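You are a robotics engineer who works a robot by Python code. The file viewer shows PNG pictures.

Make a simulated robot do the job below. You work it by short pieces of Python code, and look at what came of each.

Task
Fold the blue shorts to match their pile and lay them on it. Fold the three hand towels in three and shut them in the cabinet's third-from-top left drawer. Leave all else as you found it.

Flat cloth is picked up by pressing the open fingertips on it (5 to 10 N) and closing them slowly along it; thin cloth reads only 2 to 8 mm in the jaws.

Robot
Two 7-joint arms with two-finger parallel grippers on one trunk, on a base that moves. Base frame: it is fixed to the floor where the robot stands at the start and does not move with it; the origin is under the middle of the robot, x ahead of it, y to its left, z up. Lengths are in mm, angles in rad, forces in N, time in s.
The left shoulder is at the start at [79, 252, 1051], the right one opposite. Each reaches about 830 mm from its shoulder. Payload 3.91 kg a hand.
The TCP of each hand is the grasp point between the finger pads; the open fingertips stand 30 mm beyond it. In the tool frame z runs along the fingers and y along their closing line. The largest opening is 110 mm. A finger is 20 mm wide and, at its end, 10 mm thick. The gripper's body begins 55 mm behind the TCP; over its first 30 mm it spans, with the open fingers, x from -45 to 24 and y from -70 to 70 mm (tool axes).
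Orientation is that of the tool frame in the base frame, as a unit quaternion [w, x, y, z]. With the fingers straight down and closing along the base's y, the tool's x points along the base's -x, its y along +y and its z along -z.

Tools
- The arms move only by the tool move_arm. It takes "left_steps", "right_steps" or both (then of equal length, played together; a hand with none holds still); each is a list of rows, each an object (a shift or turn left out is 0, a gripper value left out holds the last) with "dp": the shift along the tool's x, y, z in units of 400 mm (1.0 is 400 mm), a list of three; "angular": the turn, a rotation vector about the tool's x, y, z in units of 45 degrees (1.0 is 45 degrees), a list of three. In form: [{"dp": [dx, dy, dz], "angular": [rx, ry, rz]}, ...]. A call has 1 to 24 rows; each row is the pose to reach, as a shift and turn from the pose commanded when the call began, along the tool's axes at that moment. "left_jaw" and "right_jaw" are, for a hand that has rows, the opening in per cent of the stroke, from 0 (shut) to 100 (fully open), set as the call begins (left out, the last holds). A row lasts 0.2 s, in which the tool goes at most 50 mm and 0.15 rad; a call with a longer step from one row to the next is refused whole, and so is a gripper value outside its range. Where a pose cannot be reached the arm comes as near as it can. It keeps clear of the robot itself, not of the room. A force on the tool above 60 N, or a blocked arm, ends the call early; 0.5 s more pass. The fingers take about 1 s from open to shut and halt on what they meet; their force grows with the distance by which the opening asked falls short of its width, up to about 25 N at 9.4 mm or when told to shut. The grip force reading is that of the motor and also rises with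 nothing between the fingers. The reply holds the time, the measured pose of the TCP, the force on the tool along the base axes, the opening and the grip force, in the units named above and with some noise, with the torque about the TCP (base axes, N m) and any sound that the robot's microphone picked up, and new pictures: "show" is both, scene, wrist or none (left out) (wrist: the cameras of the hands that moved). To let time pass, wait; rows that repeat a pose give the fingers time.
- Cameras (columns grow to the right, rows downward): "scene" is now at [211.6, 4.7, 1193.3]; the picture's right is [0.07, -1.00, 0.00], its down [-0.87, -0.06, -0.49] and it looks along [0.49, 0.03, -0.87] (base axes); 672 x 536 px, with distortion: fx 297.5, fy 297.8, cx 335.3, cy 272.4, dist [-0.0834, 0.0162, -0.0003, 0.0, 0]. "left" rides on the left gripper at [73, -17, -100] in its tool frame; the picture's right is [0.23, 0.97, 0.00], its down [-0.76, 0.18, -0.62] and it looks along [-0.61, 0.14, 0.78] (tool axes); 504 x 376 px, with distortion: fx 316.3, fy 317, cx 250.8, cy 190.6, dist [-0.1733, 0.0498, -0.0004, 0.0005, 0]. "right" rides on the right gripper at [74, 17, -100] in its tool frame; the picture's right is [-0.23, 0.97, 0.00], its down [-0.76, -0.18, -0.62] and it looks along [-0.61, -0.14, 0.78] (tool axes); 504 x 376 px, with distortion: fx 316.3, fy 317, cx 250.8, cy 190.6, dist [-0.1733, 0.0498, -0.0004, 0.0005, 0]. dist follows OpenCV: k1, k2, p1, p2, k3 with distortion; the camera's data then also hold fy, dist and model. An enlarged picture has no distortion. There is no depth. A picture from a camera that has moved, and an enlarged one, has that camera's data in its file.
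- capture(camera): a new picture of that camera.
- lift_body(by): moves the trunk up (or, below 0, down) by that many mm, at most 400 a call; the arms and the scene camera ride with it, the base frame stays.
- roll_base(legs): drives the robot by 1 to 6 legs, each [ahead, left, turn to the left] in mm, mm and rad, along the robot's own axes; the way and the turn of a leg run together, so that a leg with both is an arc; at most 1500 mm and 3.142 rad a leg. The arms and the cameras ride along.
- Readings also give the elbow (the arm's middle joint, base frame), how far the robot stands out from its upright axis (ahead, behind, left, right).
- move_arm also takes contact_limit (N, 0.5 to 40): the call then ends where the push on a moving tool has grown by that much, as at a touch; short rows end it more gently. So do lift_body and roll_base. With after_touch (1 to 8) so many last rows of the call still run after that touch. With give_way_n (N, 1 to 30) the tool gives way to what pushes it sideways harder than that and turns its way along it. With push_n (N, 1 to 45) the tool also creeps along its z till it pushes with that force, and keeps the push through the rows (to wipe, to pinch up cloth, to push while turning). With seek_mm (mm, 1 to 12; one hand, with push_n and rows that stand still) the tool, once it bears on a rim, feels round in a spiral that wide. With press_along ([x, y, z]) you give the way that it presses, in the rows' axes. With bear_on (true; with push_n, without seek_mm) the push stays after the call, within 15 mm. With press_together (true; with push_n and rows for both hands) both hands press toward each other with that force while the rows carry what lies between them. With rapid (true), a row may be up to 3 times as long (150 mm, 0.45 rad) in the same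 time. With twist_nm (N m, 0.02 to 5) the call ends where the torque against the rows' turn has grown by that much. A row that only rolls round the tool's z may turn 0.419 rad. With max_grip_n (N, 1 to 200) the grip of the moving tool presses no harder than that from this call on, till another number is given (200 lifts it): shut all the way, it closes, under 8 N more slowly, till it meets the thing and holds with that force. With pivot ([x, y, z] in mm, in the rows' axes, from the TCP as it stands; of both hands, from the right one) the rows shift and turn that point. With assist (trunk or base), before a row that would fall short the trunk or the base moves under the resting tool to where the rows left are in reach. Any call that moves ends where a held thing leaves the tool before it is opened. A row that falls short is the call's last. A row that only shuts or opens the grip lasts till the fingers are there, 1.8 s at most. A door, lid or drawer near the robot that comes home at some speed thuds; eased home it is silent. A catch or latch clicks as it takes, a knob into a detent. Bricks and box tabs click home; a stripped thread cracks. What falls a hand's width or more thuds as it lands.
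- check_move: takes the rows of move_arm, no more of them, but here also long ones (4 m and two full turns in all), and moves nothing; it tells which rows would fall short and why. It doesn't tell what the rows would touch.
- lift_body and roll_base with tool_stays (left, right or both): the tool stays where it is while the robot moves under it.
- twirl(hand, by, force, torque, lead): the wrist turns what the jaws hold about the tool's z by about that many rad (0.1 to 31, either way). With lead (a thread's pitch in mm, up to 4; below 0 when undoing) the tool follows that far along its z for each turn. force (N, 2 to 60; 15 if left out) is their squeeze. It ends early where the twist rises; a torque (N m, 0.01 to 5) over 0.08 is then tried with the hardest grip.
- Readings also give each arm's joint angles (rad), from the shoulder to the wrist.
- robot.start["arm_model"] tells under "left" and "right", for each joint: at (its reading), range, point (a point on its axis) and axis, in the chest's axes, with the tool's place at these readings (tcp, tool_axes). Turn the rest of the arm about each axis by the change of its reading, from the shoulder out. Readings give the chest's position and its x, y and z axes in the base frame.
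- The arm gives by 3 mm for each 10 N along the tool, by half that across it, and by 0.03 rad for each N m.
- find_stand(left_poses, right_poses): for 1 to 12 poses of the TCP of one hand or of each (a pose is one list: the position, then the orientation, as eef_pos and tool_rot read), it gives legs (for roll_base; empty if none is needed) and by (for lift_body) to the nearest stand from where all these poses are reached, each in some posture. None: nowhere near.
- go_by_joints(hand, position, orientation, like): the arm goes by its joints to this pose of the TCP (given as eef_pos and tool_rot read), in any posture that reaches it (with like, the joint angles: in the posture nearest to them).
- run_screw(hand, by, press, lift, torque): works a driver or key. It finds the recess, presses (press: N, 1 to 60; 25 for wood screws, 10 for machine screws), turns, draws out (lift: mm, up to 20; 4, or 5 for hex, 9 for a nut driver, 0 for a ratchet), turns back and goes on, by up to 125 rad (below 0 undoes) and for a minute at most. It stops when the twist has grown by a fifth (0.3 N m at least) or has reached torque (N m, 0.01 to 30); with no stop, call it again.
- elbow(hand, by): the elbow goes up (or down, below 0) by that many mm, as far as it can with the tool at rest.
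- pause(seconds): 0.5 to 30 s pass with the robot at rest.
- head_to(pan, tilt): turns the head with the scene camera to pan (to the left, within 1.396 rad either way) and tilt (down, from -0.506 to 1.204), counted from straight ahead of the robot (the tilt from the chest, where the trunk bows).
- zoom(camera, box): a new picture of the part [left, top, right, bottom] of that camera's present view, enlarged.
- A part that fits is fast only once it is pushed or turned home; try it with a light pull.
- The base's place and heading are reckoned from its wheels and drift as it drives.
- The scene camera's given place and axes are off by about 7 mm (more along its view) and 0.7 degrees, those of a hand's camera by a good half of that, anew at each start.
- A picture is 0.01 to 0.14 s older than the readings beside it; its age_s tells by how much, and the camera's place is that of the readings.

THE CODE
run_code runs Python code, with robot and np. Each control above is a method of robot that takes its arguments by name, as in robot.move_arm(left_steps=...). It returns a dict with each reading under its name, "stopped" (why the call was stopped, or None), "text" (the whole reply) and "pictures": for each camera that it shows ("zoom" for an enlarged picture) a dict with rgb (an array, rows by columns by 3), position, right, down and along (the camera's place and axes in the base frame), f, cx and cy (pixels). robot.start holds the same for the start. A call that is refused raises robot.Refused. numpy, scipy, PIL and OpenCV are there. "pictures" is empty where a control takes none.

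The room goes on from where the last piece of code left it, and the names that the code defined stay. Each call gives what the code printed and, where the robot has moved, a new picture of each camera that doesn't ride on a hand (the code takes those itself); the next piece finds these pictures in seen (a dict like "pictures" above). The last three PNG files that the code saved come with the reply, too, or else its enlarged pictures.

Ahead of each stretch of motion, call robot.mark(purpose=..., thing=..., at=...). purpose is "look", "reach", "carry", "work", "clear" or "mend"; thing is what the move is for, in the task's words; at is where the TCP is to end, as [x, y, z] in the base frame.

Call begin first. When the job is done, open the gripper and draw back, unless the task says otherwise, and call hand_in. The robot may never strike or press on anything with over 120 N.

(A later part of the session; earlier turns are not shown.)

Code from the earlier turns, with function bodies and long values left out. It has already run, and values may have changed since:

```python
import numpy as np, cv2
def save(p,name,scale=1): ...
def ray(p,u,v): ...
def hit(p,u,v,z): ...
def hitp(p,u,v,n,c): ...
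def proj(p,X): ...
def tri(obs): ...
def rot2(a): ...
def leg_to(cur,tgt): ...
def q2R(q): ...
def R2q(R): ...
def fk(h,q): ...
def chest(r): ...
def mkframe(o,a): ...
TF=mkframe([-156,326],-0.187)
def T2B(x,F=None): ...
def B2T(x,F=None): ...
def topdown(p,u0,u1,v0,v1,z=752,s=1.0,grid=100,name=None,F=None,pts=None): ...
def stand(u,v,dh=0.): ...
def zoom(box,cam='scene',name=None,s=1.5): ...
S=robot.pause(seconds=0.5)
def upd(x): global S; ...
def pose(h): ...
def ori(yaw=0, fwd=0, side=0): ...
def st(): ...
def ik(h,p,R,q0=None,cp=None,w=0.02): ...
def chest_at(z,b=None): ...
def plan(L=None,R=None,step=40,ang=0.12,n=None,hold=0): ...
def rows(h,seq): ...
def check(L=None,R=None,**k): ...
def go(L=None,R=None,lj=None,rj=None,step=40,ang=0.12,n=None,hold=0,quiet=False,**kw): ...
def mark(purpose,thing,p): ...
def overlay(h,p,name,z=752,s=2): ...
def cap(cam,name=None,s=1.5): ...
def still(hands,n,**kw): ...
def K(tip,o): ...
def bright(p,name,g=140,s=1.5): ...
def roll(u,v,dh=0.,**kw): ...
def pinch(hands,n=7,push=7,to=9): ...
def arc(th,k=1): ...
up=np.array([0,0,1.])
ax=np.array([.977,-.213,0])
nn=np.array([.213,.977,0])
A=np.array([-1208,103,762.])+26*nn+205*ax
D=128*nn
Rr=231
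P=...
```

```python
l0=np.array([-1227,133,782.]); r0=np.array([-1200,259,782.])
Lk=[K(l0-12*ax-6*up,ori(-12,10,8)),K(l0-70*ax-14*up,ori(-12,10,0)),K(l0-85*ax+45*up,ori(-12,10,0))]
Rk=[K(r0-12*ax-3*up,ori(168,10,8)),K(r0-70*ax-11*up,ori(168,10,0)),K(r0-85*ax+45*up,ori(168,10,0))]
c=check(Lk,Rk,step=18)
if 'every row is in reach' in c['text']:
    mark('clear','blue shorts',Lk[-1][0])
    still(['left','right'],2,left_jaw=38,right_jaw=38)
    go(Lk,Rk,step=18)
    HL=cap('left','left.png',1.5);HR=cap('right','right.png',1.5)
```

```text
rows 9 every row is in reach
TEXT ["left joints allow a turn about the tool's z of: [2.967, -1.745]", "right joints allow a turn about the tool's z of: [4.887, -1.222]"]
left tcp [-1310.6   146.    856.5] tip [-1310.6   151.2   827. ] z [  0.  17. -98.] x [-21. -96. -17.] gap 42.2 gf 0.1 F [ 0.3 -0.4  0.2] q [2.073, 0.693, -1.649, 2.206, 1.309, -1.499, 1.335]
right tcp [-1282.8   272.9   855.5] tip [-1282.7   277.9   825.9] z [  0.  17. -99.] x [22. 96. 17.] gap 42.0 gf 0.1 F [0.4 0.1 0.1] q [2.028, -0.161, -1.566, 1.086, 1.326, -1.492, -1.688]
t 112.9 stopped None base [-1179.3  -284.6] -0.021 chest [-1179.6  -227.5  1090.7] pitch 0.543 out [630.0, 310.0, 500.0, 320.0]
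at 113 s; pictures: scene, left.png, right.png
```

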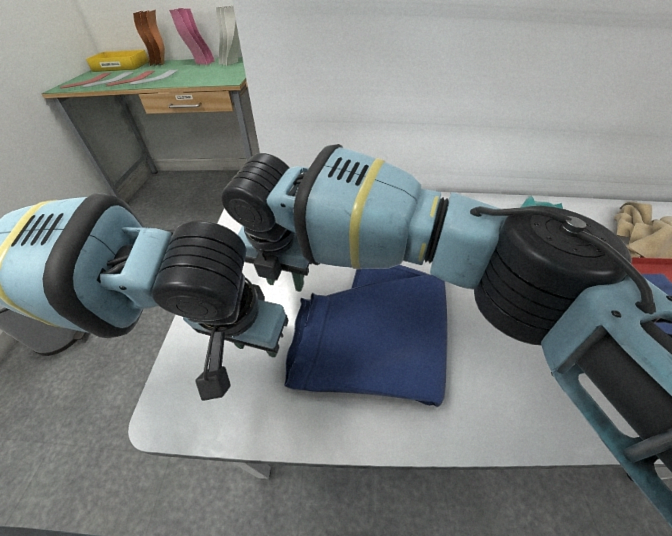

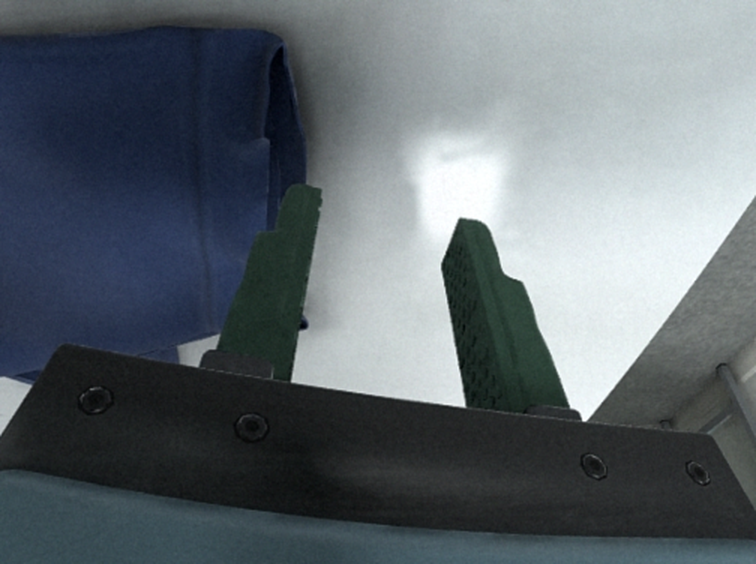

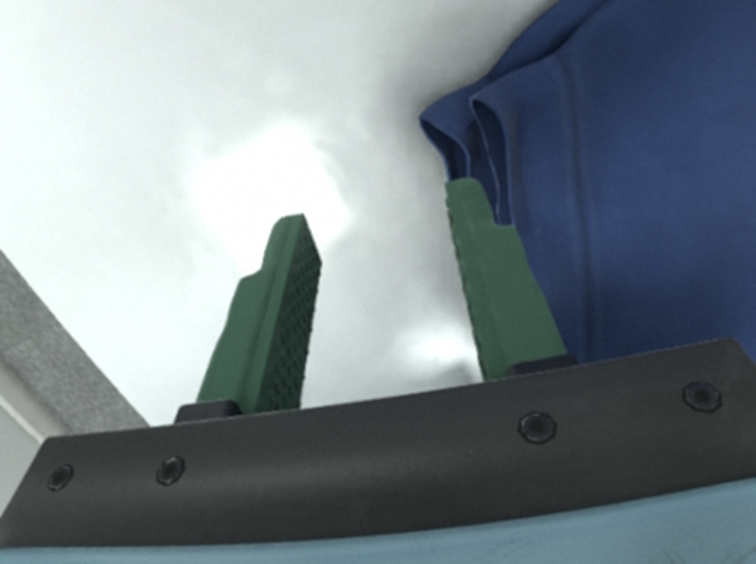

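```python
Z=zoom([260,240,480,420],name='z1.png')
topdown(Z,-1330,-880,30,450,z=768,s=2,grid=50,name='a.png')
mark('reach','blue shorts',[-1020,125,840])
roll(-1020,-284,-0.02)
Lk=[K([-1022,128,812],ori(-13))]; Rk=[K([-980,312,815],ori(167))]
c=check(Lk,Rk)
if 'every row is in reach' in c['text']:
    go(Lk,Rk,lj=47,rj=47)
    HL=cap('left'); overlay('left',HL,'left.png',z=760); HR=cap('right'); overlay('right',HR,'right.png',z=760)
```

```text
rows 4 every row is in reach
TEXT ["left joints allow a turn about the tool's z of: [4.363, -1.571]", "right joints allow a turn about the tool's z of: [5.236, -1.047]"]
left tcp [-1021.7   128.1   842.7] tip [-1021.8   128.    812.7] z [  -0.   -0. -100.] x [-22. -98.   0.] gap 52.2 gf 0.1 F [ 0.2 -0.1 -0.2] q [2.019, 0.295, -1.621, 1.916, 1.463, -1.531, 1.422]
right tcp [-979.9  311.9  845.5] tip [-979.9  312.   815.5] z [  -0.    0. -100.] x [23. 97.  0.] gap 52.0 gf 0.0 F [ 0.3 -0.   0.2] q [1.997, 0.143, -1.52, 1.148, 1.45, -1.552, -1.923]
t 116.5 stopped None base [-1013.3  -284.7] -0.017 chest [-1015.5  -227.   1091.2] pitch 0.543 out [690.0, 310.0, 370.0, 340.0]
at 116 s; pictures: scene, a.png, left.png, right.png
```

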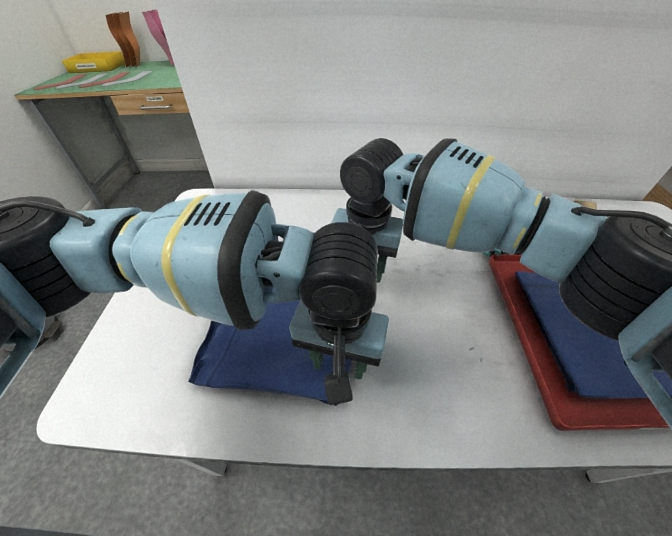

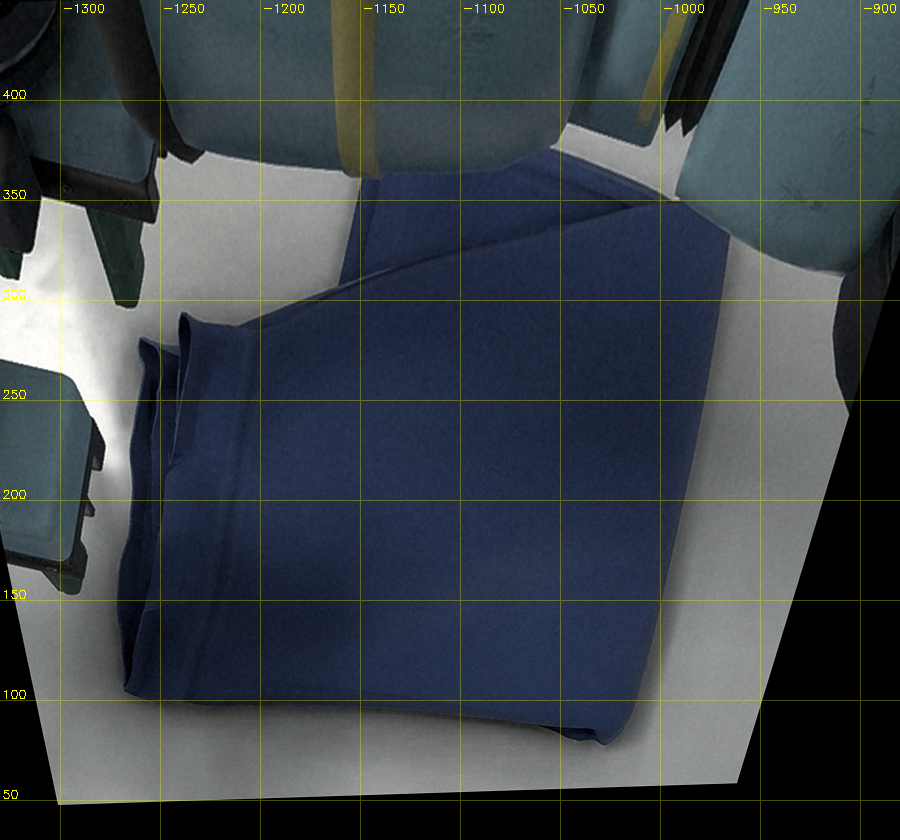

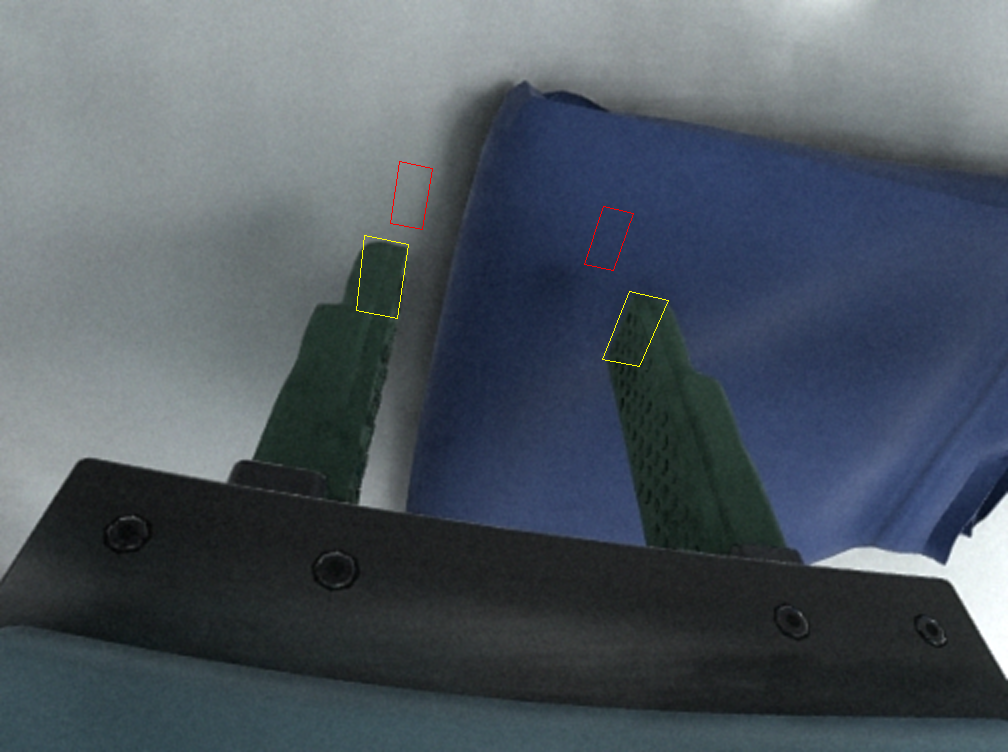

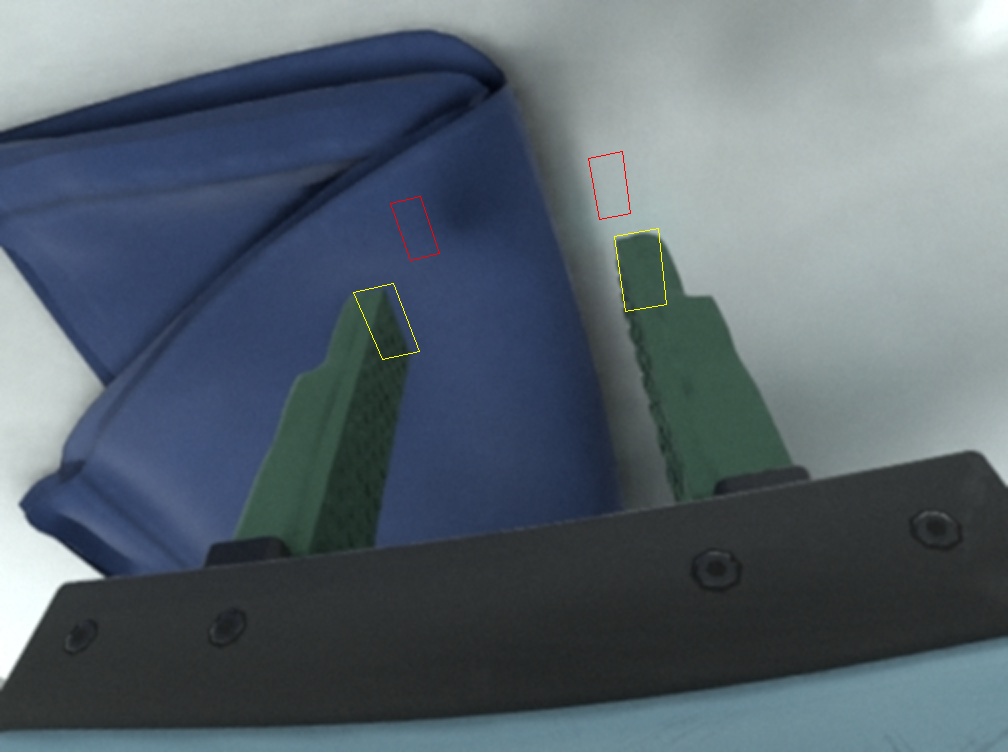

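```python
gl=np.array([-1030,128,775.]); gr=np.array([-992,313,778.])
Lk=[K(gl,ori(-13,0,-7))]; Rk=[K(gr,ori(167,0,-7))]
c=check(Lk+[K(gl-[0,0,22],ori(-13,0,-7))],Rk+[K(gr-[0,0,22],ori(167,0,-7))])
if 'every row is in reach' in c['text']:
    mark('reach','blue shorts',Lk[-1][0])
    go(Lk,Rk,step=20,quiet=True)
    still(['left','right'],9,push_n=7); st()
    mark('work','blue shorts',gl+[0,0,12])
    pinch(['left','right'],n=3,push=7); st()
    HL=cap('left','left.png',2);HR=cap('right','right.png',2)
```

```text
rows 2 every row is in reach
TEXT ["left joints allow a turn about the tool's z of: [4.363, -1.745]", "right joints allow a turn about the tool's z of: [5.061, -1.047]"]
left tcp [-1028.8   127.6   788.7] tip [-1032.1   127.6   758.9] z [-11.  -0. -99.] x [-23. -97.   3.] gap 52.0 gf 0.2 F [ 0.4 -0.   1.6] q [1.957, 0.241, -1.719, 1.843, 1.381, -1.55, 1.415]
right tcp [-990.9  312.9  787.3] tip [-994.7  312.8  757.5] z [-13.  -0. -99.] x [22. 97. -3.] gap 51.9 gf 0.0 F [ 1.5 -0.4  5.3] q [1.873, 0.15, -1.494, 1.108, 1.419, -1.403, -1.988]
t 119.6 stopped None base [-1013.3  -284.7] -0.017 chest [-1015.   -227.6  1091.2] pitch 0.542 out [690.0, 310.0, 360.0, 340.0]
slow [(26.7, 4.7), (25.3, 4.1)] 123.0
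full [(13.3, 24.8), (11.2, 24.4)] 124.3
left tcp [-1028.4   128.2   787.2] tip [-1032.1   128.6   757.4] z [-12.   1. -99.] x [-23. -97.   1.] gap 13.3 gf 24.8 F [-1.   1.7  8.7] q [1.955, 0.236, -1.724, 1.841, 1.367, -1.555, 1.422]
right tcp [-991.4  312.   791.4] tip [-995.2  311.9  761.6] z [-13.  -0. -99.] x [22. 97. -3.] gap 11.2 gf 24.4 F [ 0.7 -1.3 11.1] q [1.874, 0.154, -1.485, 1.117, 1.417, -1.41, -1.983]
t 124.3 stopped None base [-1013.3  -284.7] -0.017 chest [-1015.1  -228.1  1091.2] pitch 0.541 out [690.0, 310.0, 350.0, 340.0]
at 124 s; pictures: scene, left.png, right.png
```

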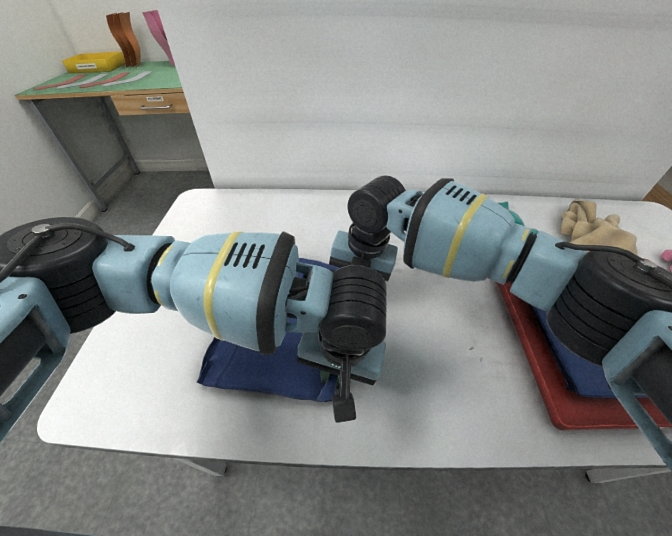

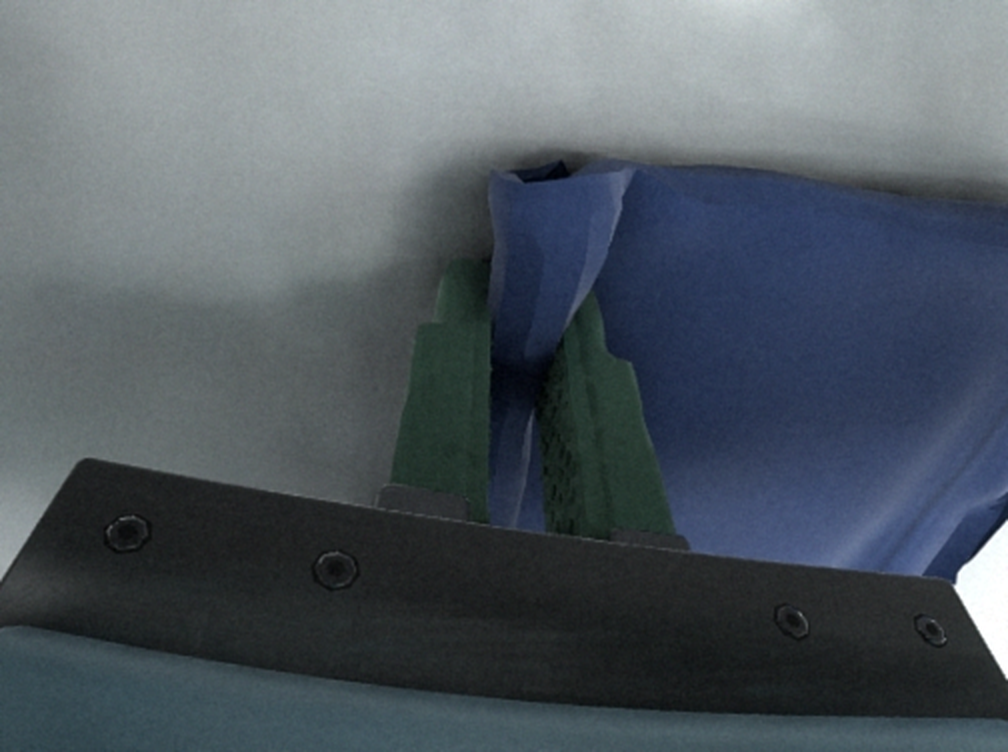

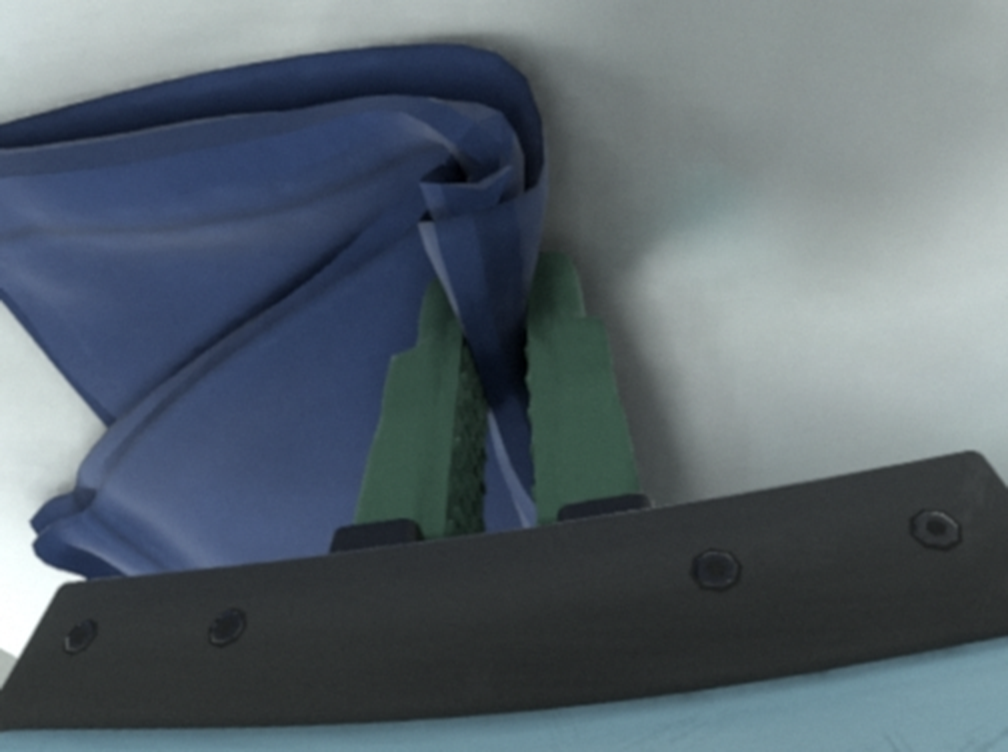

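```python
def pair(M,ang,half,fwd=0,side=0,dz=0,yl=-90,yr=90):
    d=np.array([np.cos(np.radians(ang)),np.sin(np.radians(ang)),0])*half; M=np.array(M,float)
    return K(M-d,ori(yl+ang,fwd,side)),K(M+d+[0,0,dz],ori(yr+ang,fwd,side))
ks=[pair([-1018,221,800],78,94,0,-7,3),pair([-1035,222,930],77,95,8,-5),pair([-1035,240,1055],65,95,15,0),pair([-1020,275,1080],30,95,20,0),pair([-1013,300,1085],0,95,22,0)]
Lk=[k[0] for k in ks];Rk=[k[1] for k in ks]
c=check(Lk,Rk,step=28,ang=.11)
if 'every row is in reach' in c['text']:
    mark('carry','blue shorts',Lk[-1][0])
    go(Lk,Rk,step=28,ang=.11)
    HL=cap('left','left.png',1.5);HR=cap('right','right.png',1.5)
```

```text
rows 22 every row is in reach
TEXT ["left joints allow a turn about the tool's z of: [2.443, -3.491]", "right joints allow a turn about the tool's z of: [3.491, -2.443]"]
off target left [-1.9  3.6 -6.5] 0.011
off target right [-1.9  1.1 -5.6] 0.008
left tcp [-1109.9   292.4  1106.3] tip [-1109.7   303.3  1078.4] z [  1.  37. -93.] x [-100.    0.   -1.] gap 11.6 gf 21.7 F [ 0.1 -0.3 -1.1] q [2.459, 0.433, -1.436, 1.555, 1.541, -1.695, -0.436]
right tcp [-919.9  289.8 1107.2] tip [-919.8  301.  1079.3] z [  0.  37. -93.] x [100.   0.   1.] gap 8.7 gf 25.0 F [-0.3  0.4 -1.3] q [2.351, 0.368, -1.279, 1.527, 1.424, -1.799, -0.469]
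t 129.2 stopped None base [-1013.3  -284.7] -0.017 chest [-1015.1  -226.8  1090.3] pitch 0.543 out [610.0, 310.0, 430.0, 420.0]
at 130 s; pictures: scene, left.png, right.png
```

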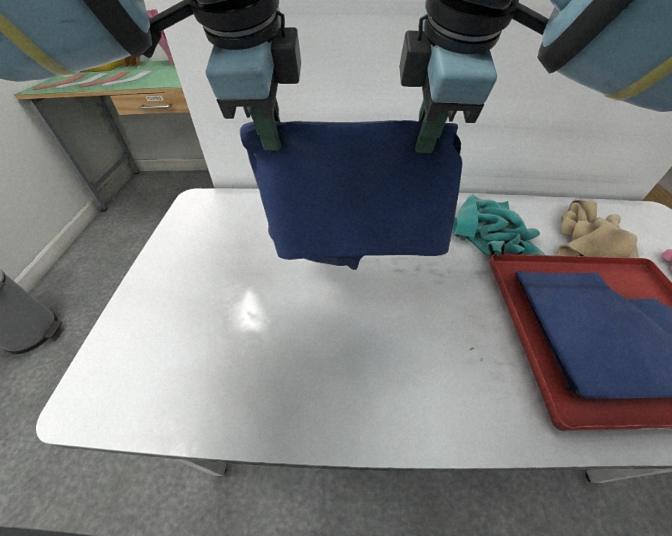

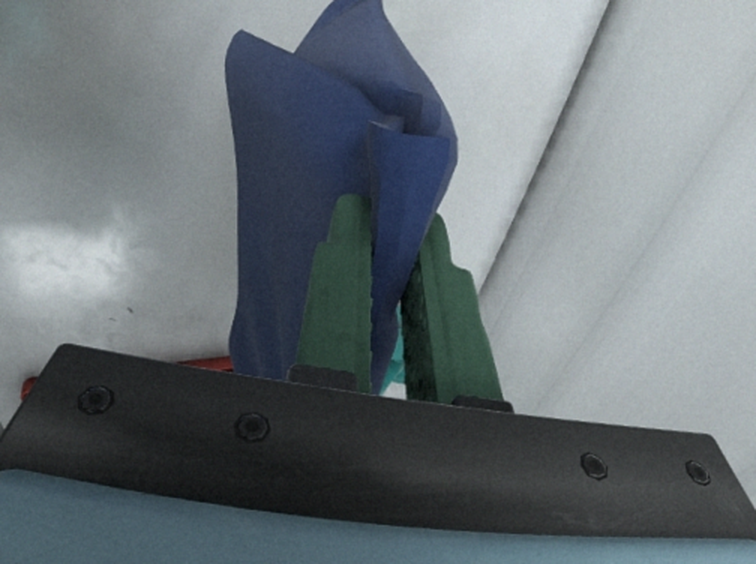

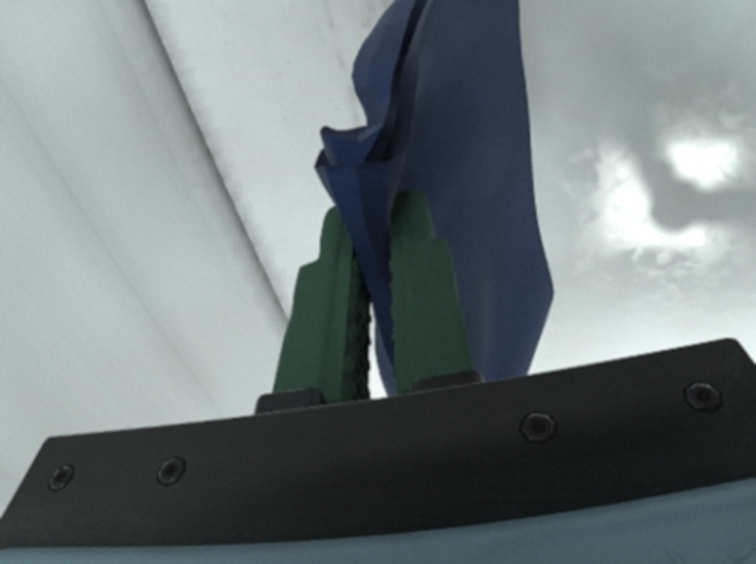

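```python
def hitv(p,u,v,vv):
    n=TF['R'][:,1]; return B2T(hitp(p,u,v,n,n@TF['o']+vv))
P=cap('scene')
for vv in (290,330,360): print(hitv(P,356,269,vv),hitv(P,278,257,vv),hitv(P,447,254,vv))
low=hitv(P,356,269,360)[2]
if low>795:
    mark('carry','blue shorts',[-600,292,1106])
    roll(-510,-284,-0.005); st()
    P=cap('scene'); topdown(P,-800,-200,0,500,s=1.8,grid=50,name='a.png',z=778)
```

```text
[-991.7  290.   846.7] [-1128.    290.    872.7] [-840.5  290.   890. ]
[-988.9  330.   802.5] [-1140.5   330.    831.4] [-820.8  330.   850.7]
[-986.7  360.   769.4] [-1149.8   360.    800.5] [-805.9  360.   821.2]
at 132 s; pictures: none, as the robot has not moved
```

```python
mark('carry','blue shorts',[-600,292,1106])
roll(-510,-284,-0.005); st()
P=cap('scene'); topdown(P,-800,-200,0,500,s=1.8,grid=50,name='a.png',z=778)
HL=cap('left','left.png',1.5);HR=cap('right','right.png',1.5)
```

```text
left tcp [-611.5  291.8 1106.6] tip [-611.5  302.8 1078.7] z [ -0.  37. -93.] x [-100.   -2.   -1.] gap 11.6 gf 21.6 F [ 0.3 -0.3 -1. ] q [2.459, 0.431, -1.435, 1.552, 1.543, -1.695, -0.436]
right tcp [-421.5  292.8 1106.8] tip [-421.5  304.  1078.9] z [ -0.  37. -93.] x [100.   2.   1.] gap 8.7 gf 25.3 F [-0.3  0.  -1.1] q [2.351, 0.367, -1.279, 1.525, 1.424, -1.801, -0.466]
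t 136.7 stopped None base [-510.8 -285.4] 0.001 chest [-508.1 -225.5 1090.4] pitch 0.543 out [610.0, 310.0, 430.0, 420.0]
at 138 s; pictures: scene, a.png, left.png, right.png
```

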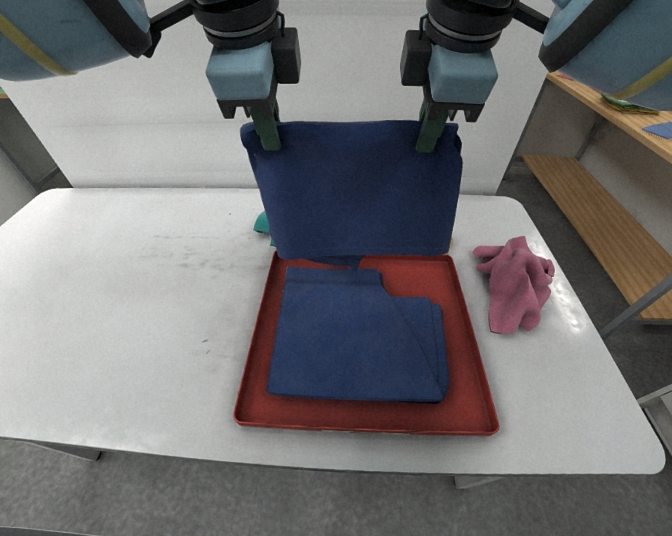

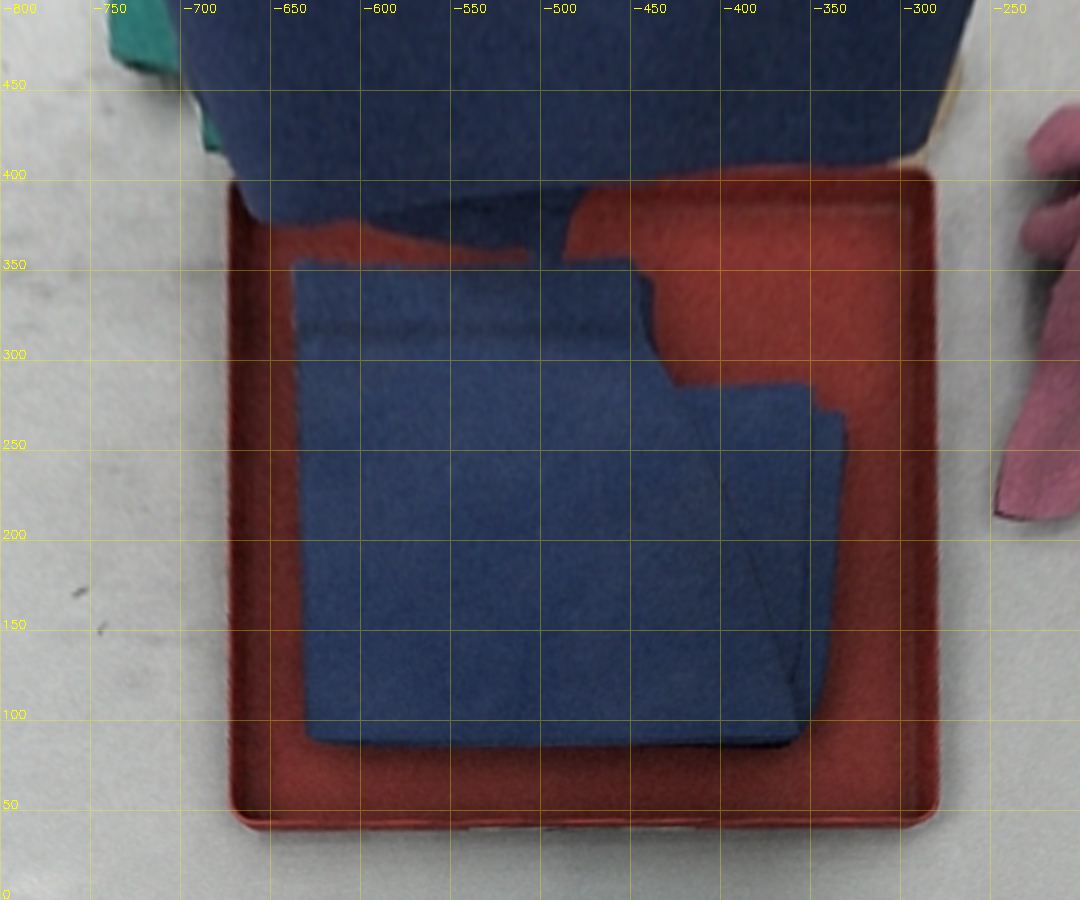

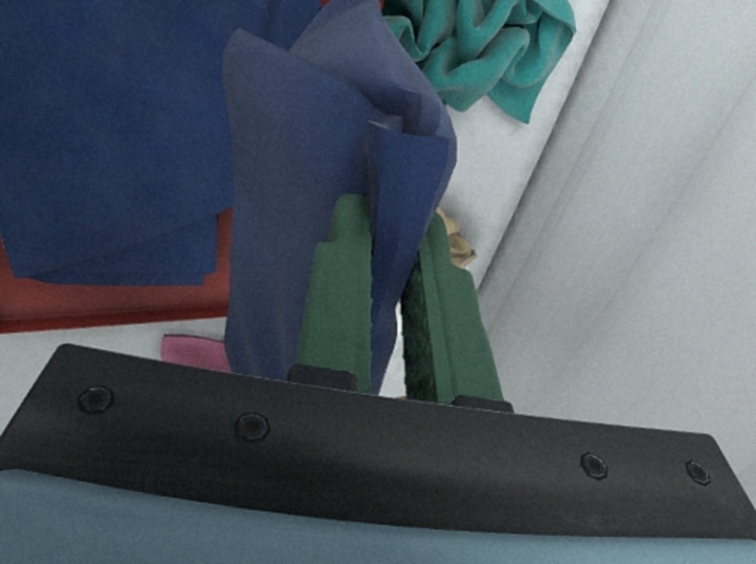

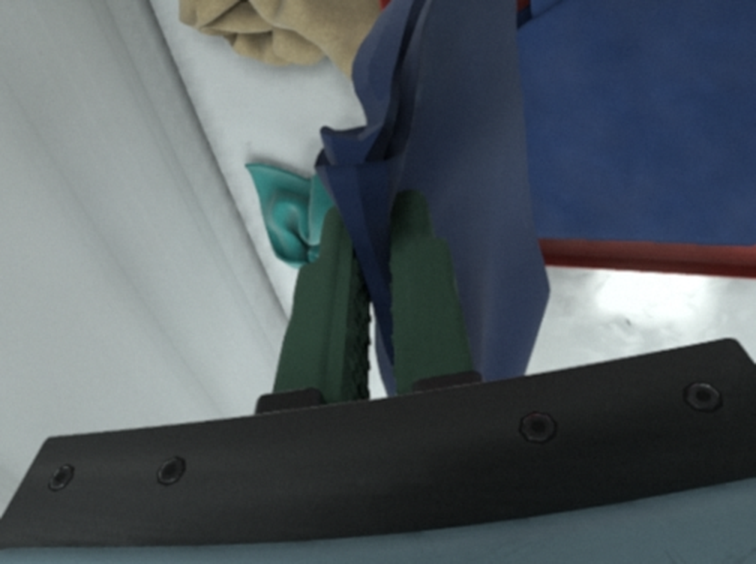

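```python
for h in ('left','right'):
    p,R=pose(h); s=np.sign(R[1,1]); print(proj(P,T2B(p+30*R[:,2]-s*R[:,1]*(S[h+'_finger_gap']/2+5))))
def t3(*obs):
    X,e=tri(obs); return B2T(X),e
print('hem L',t3((P,278,257),(HL,240/1.5,30/1.5),(HR,550/1.5,290/1.5)))
print('pile nr',t3((P,441,401),(HL,15/1.5,277/1.5)))
print('pile hem corner',t3((P,431,298),(HL,215/1.5,272/1.5)))
print('pile left edge by R',B2T(hit(HR,600/1.5,241/1.5,778)),B2T(hit(HR,750/1.5,246/1.5,778)))
Z=zoom([225,110,485,320],name='z1.png')
```

```text
[[271.2 142.3]]
[[424.3 144.6]]
hem L (array([-624.2,  279.8,  874.1]), [7.3, 2.5, 9.2])
pile nr (array([-357. ,   90.5,  768.9]), [1.0, 1.0])
pile hem corner (array([-342.7,  293.7,  760.4]), [5.1, 5.1])
pile left edge by R [-627.5  234.7  778. ] [-624.1   98.3  778. ]
at 138 s; pictures: z1.png
```

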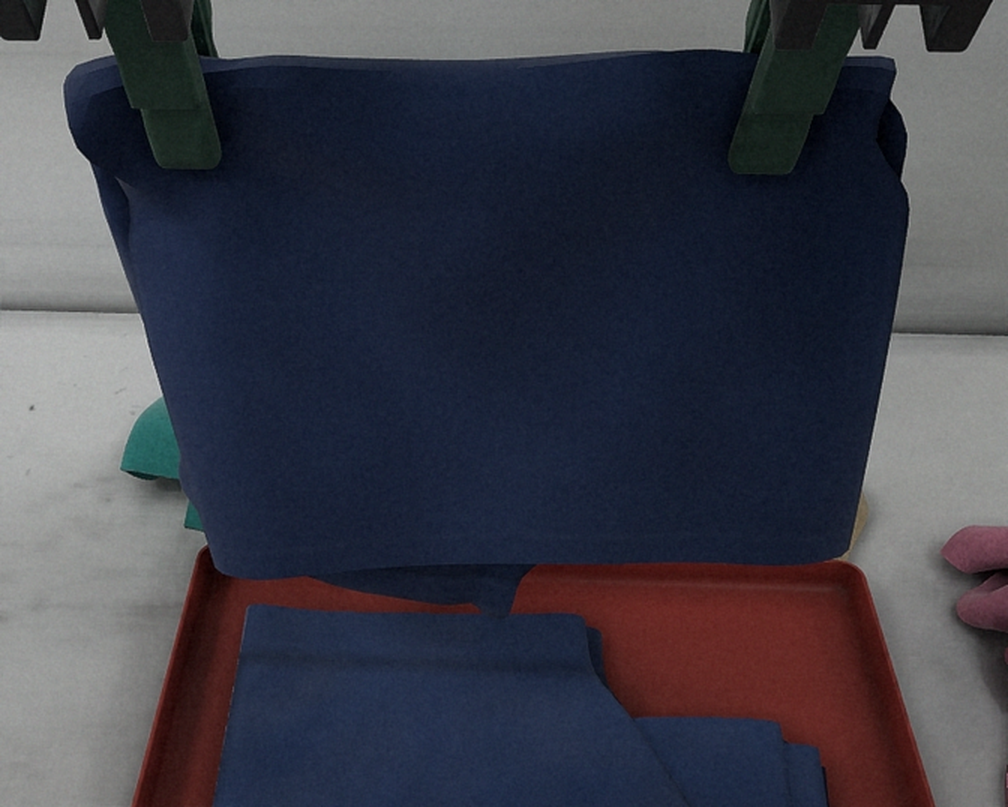

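```python
ks=[pair([-500,360,1065],0,95,24),pair([-494,392,1035],0,95,25),pair([-494,372,1008],0,95,24),pair([-494,333,972],0,95,22),pair([-494,245,905],0,95,18),pair([-494,170,842],0,95,15),pair([-494,126,794],0,95,12)]
Lk=[k[0] for k in ks];Rk=[k[1] for k in ks]
c=check(Lk,Rk,step=22)
if 'every row is in reach' in c['text']:
    mark('carry','blue shorts',Lk[-1][0])
    go(Lk,Rk,step=22)
    HL=cap('left','left.png',1.5);HR=cap('right','right.png',1.5)
    P=cap('scene'); topdown(P,-800,-200,0,500,s=1.8,grid=50,name='a.png',z=785)
```

```text
rows 21 every row is in reach
TEXT ["left joints allow a turn about the tool's z of: [3.316, -3.142]", "right joints allow a turn about the tool's z of: [3.142, -3.316]"]
off target right [-1.5  1.1  5.1] 0.018
left tcp [-590.3  121.   825.5] tip [-590.3  127.4  796.2] z [ -0.  22. -98.] x [-100.   -0.   -0.] gap 11.7 gf 21.8 F [0.4 3.3 7.2] q [2.014, 0.506, -1.71, 2.208, 1.173, -1.506, 0.169]
right tcp [-400.5  120.8  828.4] tip [-400.5  127.6  799.2] z [  0.  23. -97.] x [100.  -0.   0.] gap 9.9 gf 24.8 F [ 1.3  4.3 11. ] q [1.861, 0.606, -1.548, 2.26, 1.108, -1.625, 0.065]
t 142.3 stopped None base [-511.2 -285.4] 0.0 chest [-509.4 -225.8 1091.2] pitch 0.542 out [450.0, 310.0, 450.0, 480.0]
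at 142 s; pictures: scene, left.png, right.png, a.png
```

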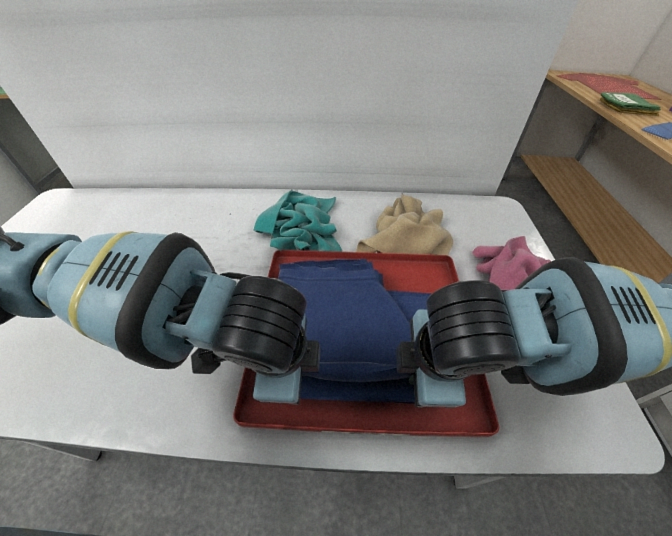

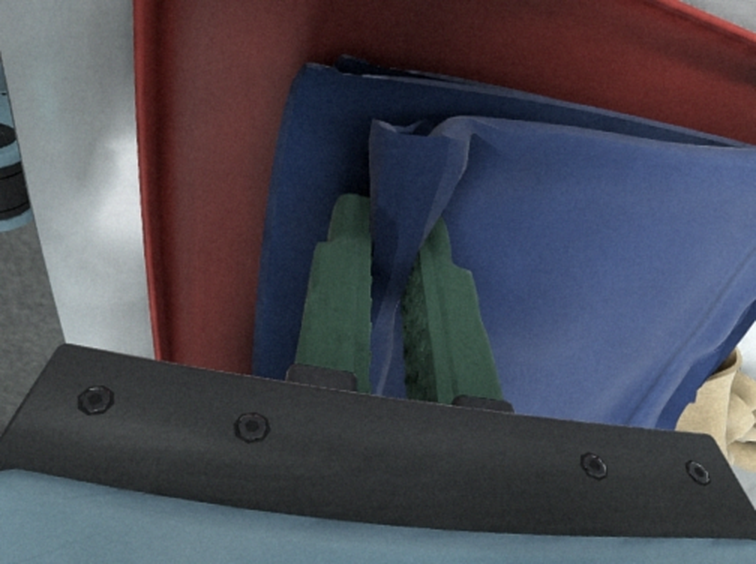

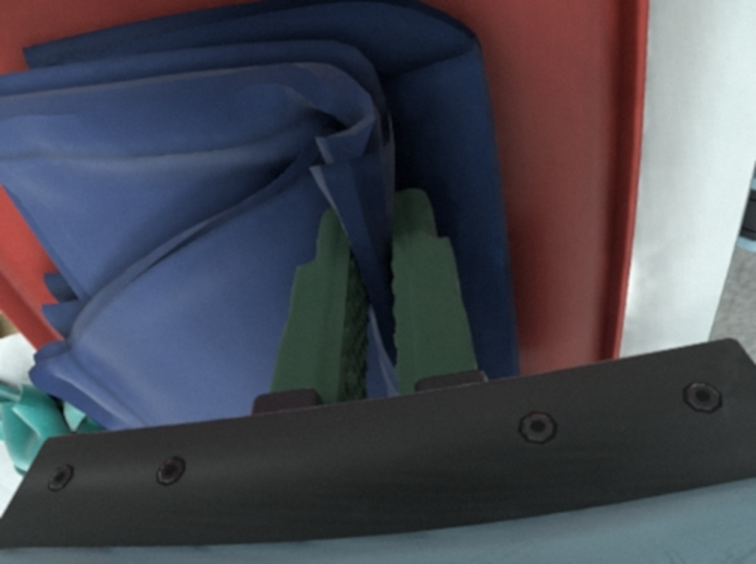

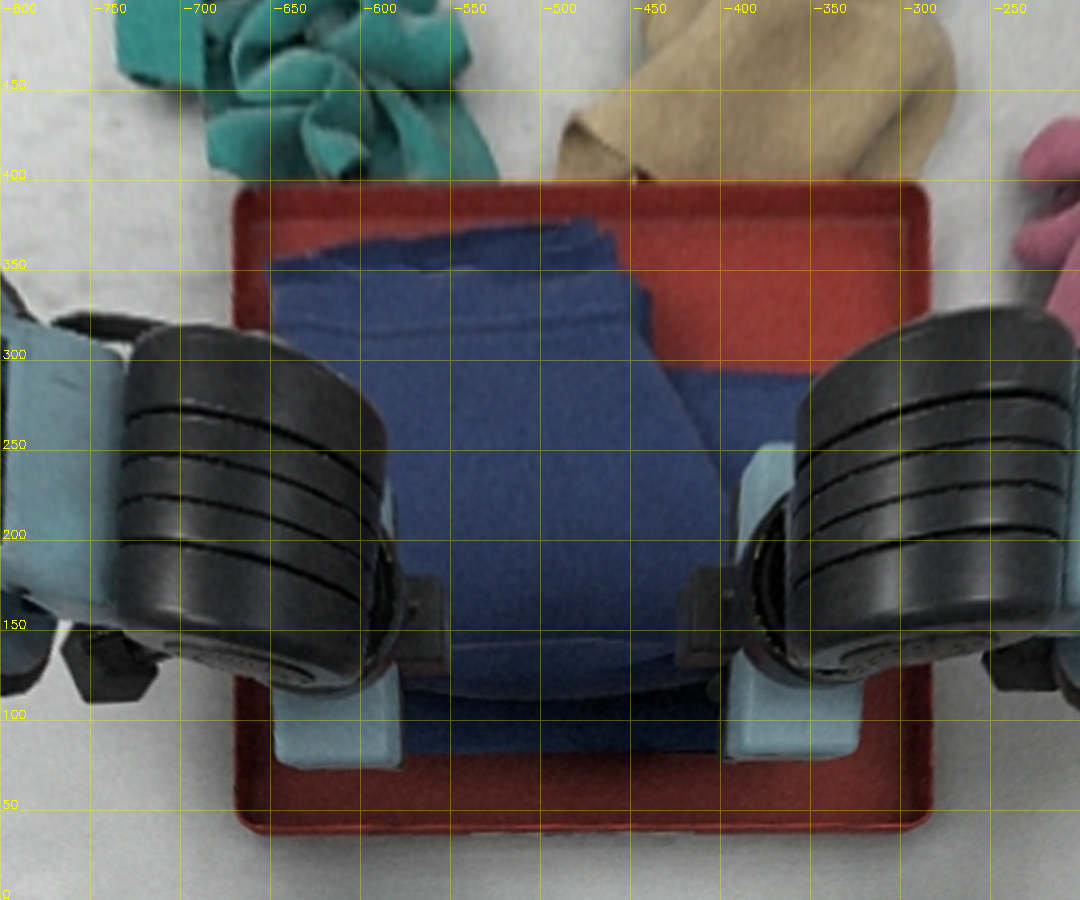

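```python
ks=[pair([-494,125,806],0,95,12),pair([-494,113,805],0,95,12)]
mark('carry','blue shorts',ks[-1][0][0])
go([k[0] for k in ks],[k[1] for k in ks],step=10,quiet=True)
print(S['left_wrist_force'],S['right_wrist_force'])
mark('clear','blue shorts',[-700,60,930])
still(['left','right'],2,left_jaw=45,right_jaw=45)
ks=[pair([-494,100,812],0,95,12),pair([-494,70,830],0,95,10),pair([-494,70,900],0,230,10)]
Lk=[k[0] for k in ks];Rk=[k[1] for k in ks]
c=check(Lk,Rk,step=30)
if 'every row is in reach' in c['text']:
    go(Lk,Rk,step=30)
    Z=zoom([225,230,505,440],name='z1.png'); topdown(Z,-750,-250,0,450,s=2,grid=50,name='a.png',z=795)
```

```text
TEXT ["left joints allow a turn about the tool's z of: [3.316, -2.967]", "right joints allow a turn about the tool's z of: [3.142, -3.316]"]
[0.6, 1.1, -0.2] [0.0, 2.4, 2.7]
rows 7 left hand would fall short: row 7 (row 7: joint 4 at its end (1 is at the shoulder); short by 45.0 mm and 0.0 rad; the last pose is in reach with the trunk moved by -100.0 mm; with assist the robot looks for a place from which the rows are in reach)
right hand would fall short: row 6, 7 (row 6: joint 4 at its end (1 is at the shoulder); short by 29.0 mm and 0.0 rad; the last pose is in reach with the trunk moved by -100.0 mm; with assist the robot looks for a place from which the rows are in reach)
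at 145 s; pictures: scene
```

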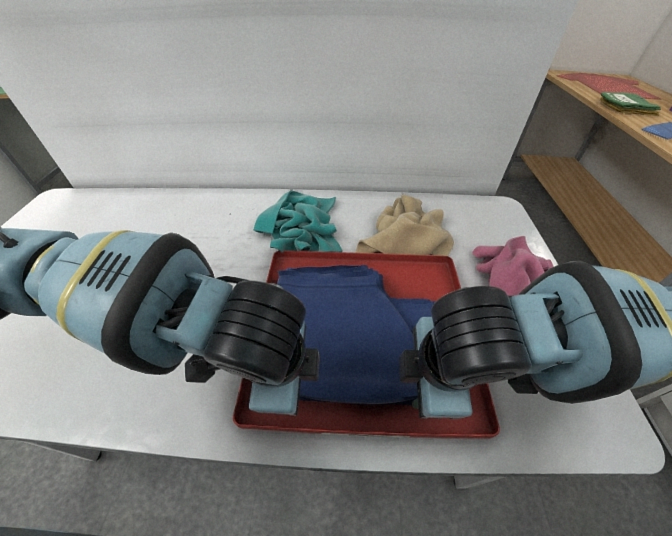

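```python
Lk=[K([-589,100,814],ori(-90,10)),K([-595,92,850],ori(-88,6)),K([-770,190,900],ori(-50,10))]
Rk=[K([-399,100,816],ori(90,10)),K([-393,92,850],ori(88,6)),K([-215,160,900],ori(50,10))]
c=check(Lk,Rk,step=30)
if 'every row is in reach' in c['text']:
    go(Lk,Rk,step=30)
    Z=zoom([225,230,505,440],name='z1.png'); topdown(Z,-750,-250,0,450,s=2,grid=50,name='a.png',z=795)
```

```text
rows 9 every row is in reach
TEXT ["left joints allow a turn about the tool's z of: [3.142, -2.793]", "right joints allow a turn about the tool's z of: [2.793, -3.142]"]
left tcp [-770.1  185.   930. ] tip [-770.1  190.3  900.5] z [  0.  18. -98.] x [-77. -63. -11.] gap 49.5 gf 0.0 F [-0.1 -0.4 -0.2] q [2.143, 1.028, -1.489, 2.135, 1.484, -1.574, 0.227]
right tcp [-214.   155.1  928.7] tip [-213.9  160.3  899.1] z [  0.  17. -99.] x [ 77. -63. -11.] gap 49.0 gf 0.1 F [0.  0.  0.3] q [1.939, 1.157, -1.25, 2.232, 1.463, -1.656, 0.178]
t 147.0 stopped None base [-511.1 -285.5] 0.0 chest [-509.4 -225.8 1091.2] pitch 0.543 out [520.0, 310.0, 590.0, 620.0]
at 147 s; pictures: scene, z1.png, a.png
```

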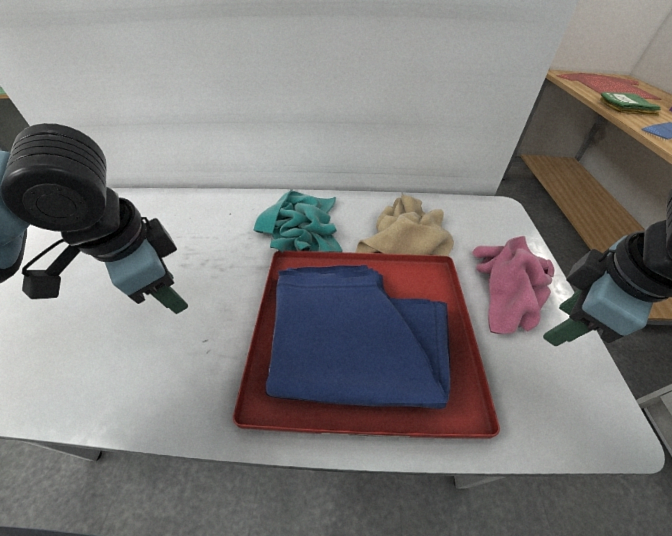

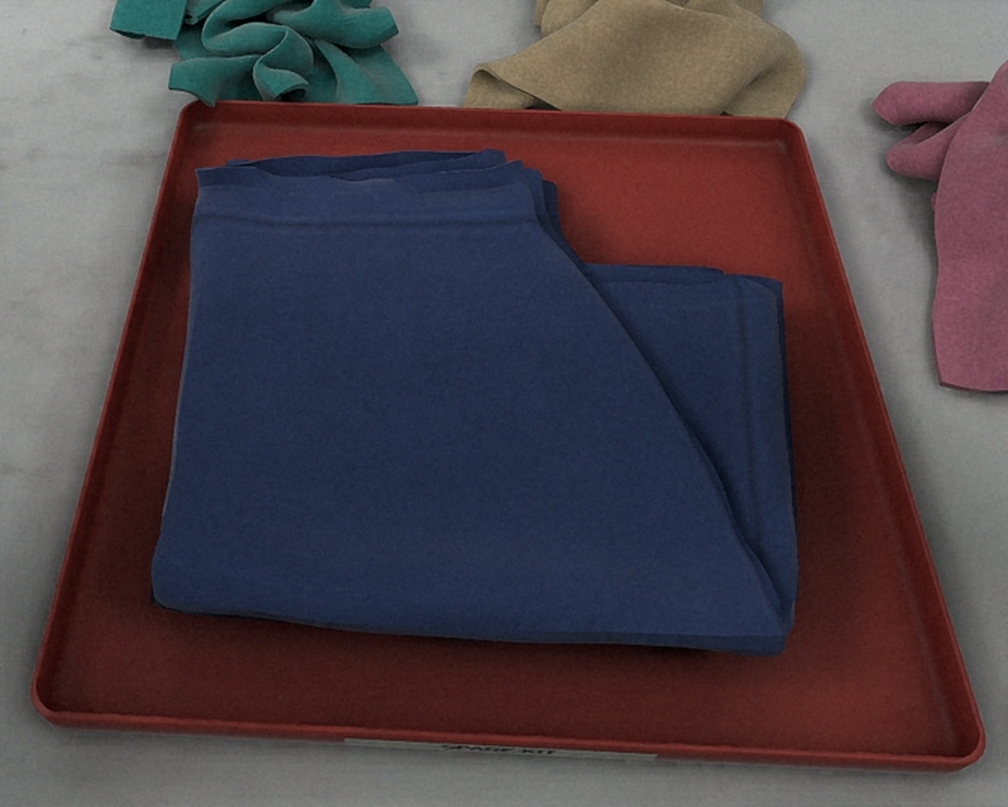

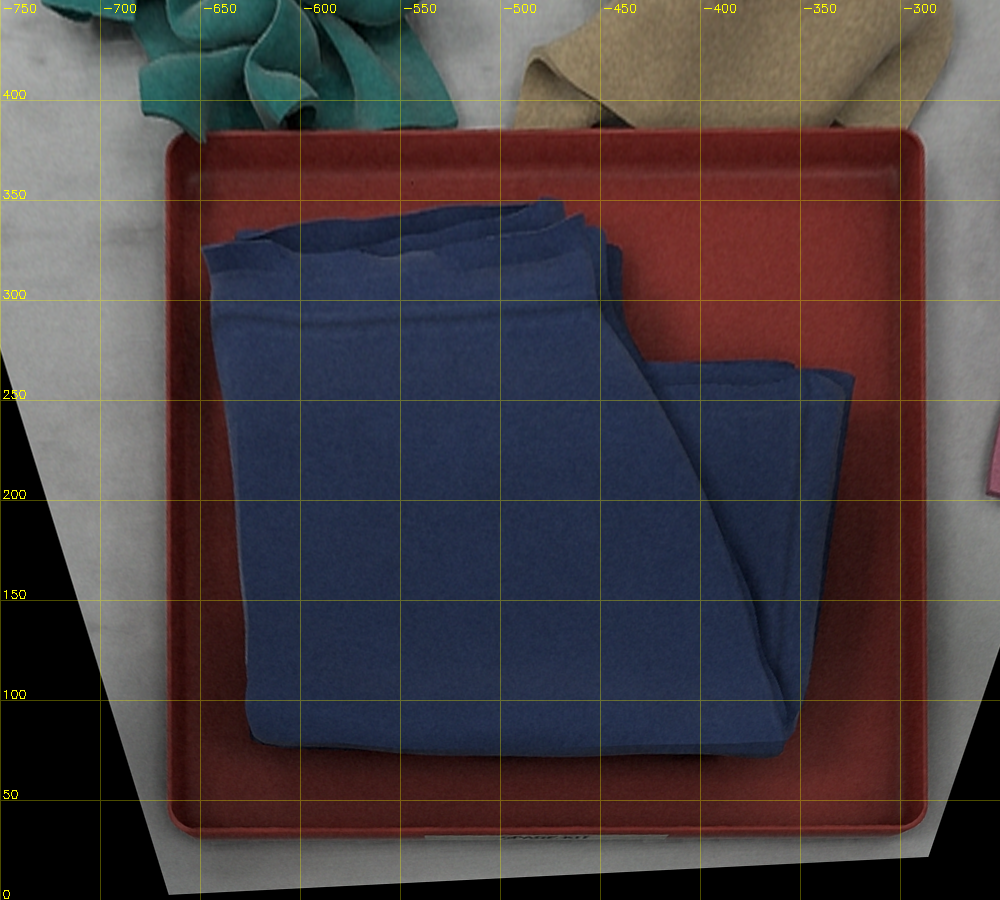

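```python
Zt=zoom([243,178,355,268]); bright(Zt,'z1.png',190,2)
Zn=zoom([350,180,462,270]); bright(Zn,'z2.png',210,2)
Zk=zoom([448,228,588,340]); bright(Zk,'z3.png',210,2)
```

```text
at 147 s; pictures: z1.png, z2.png, z3.png
```

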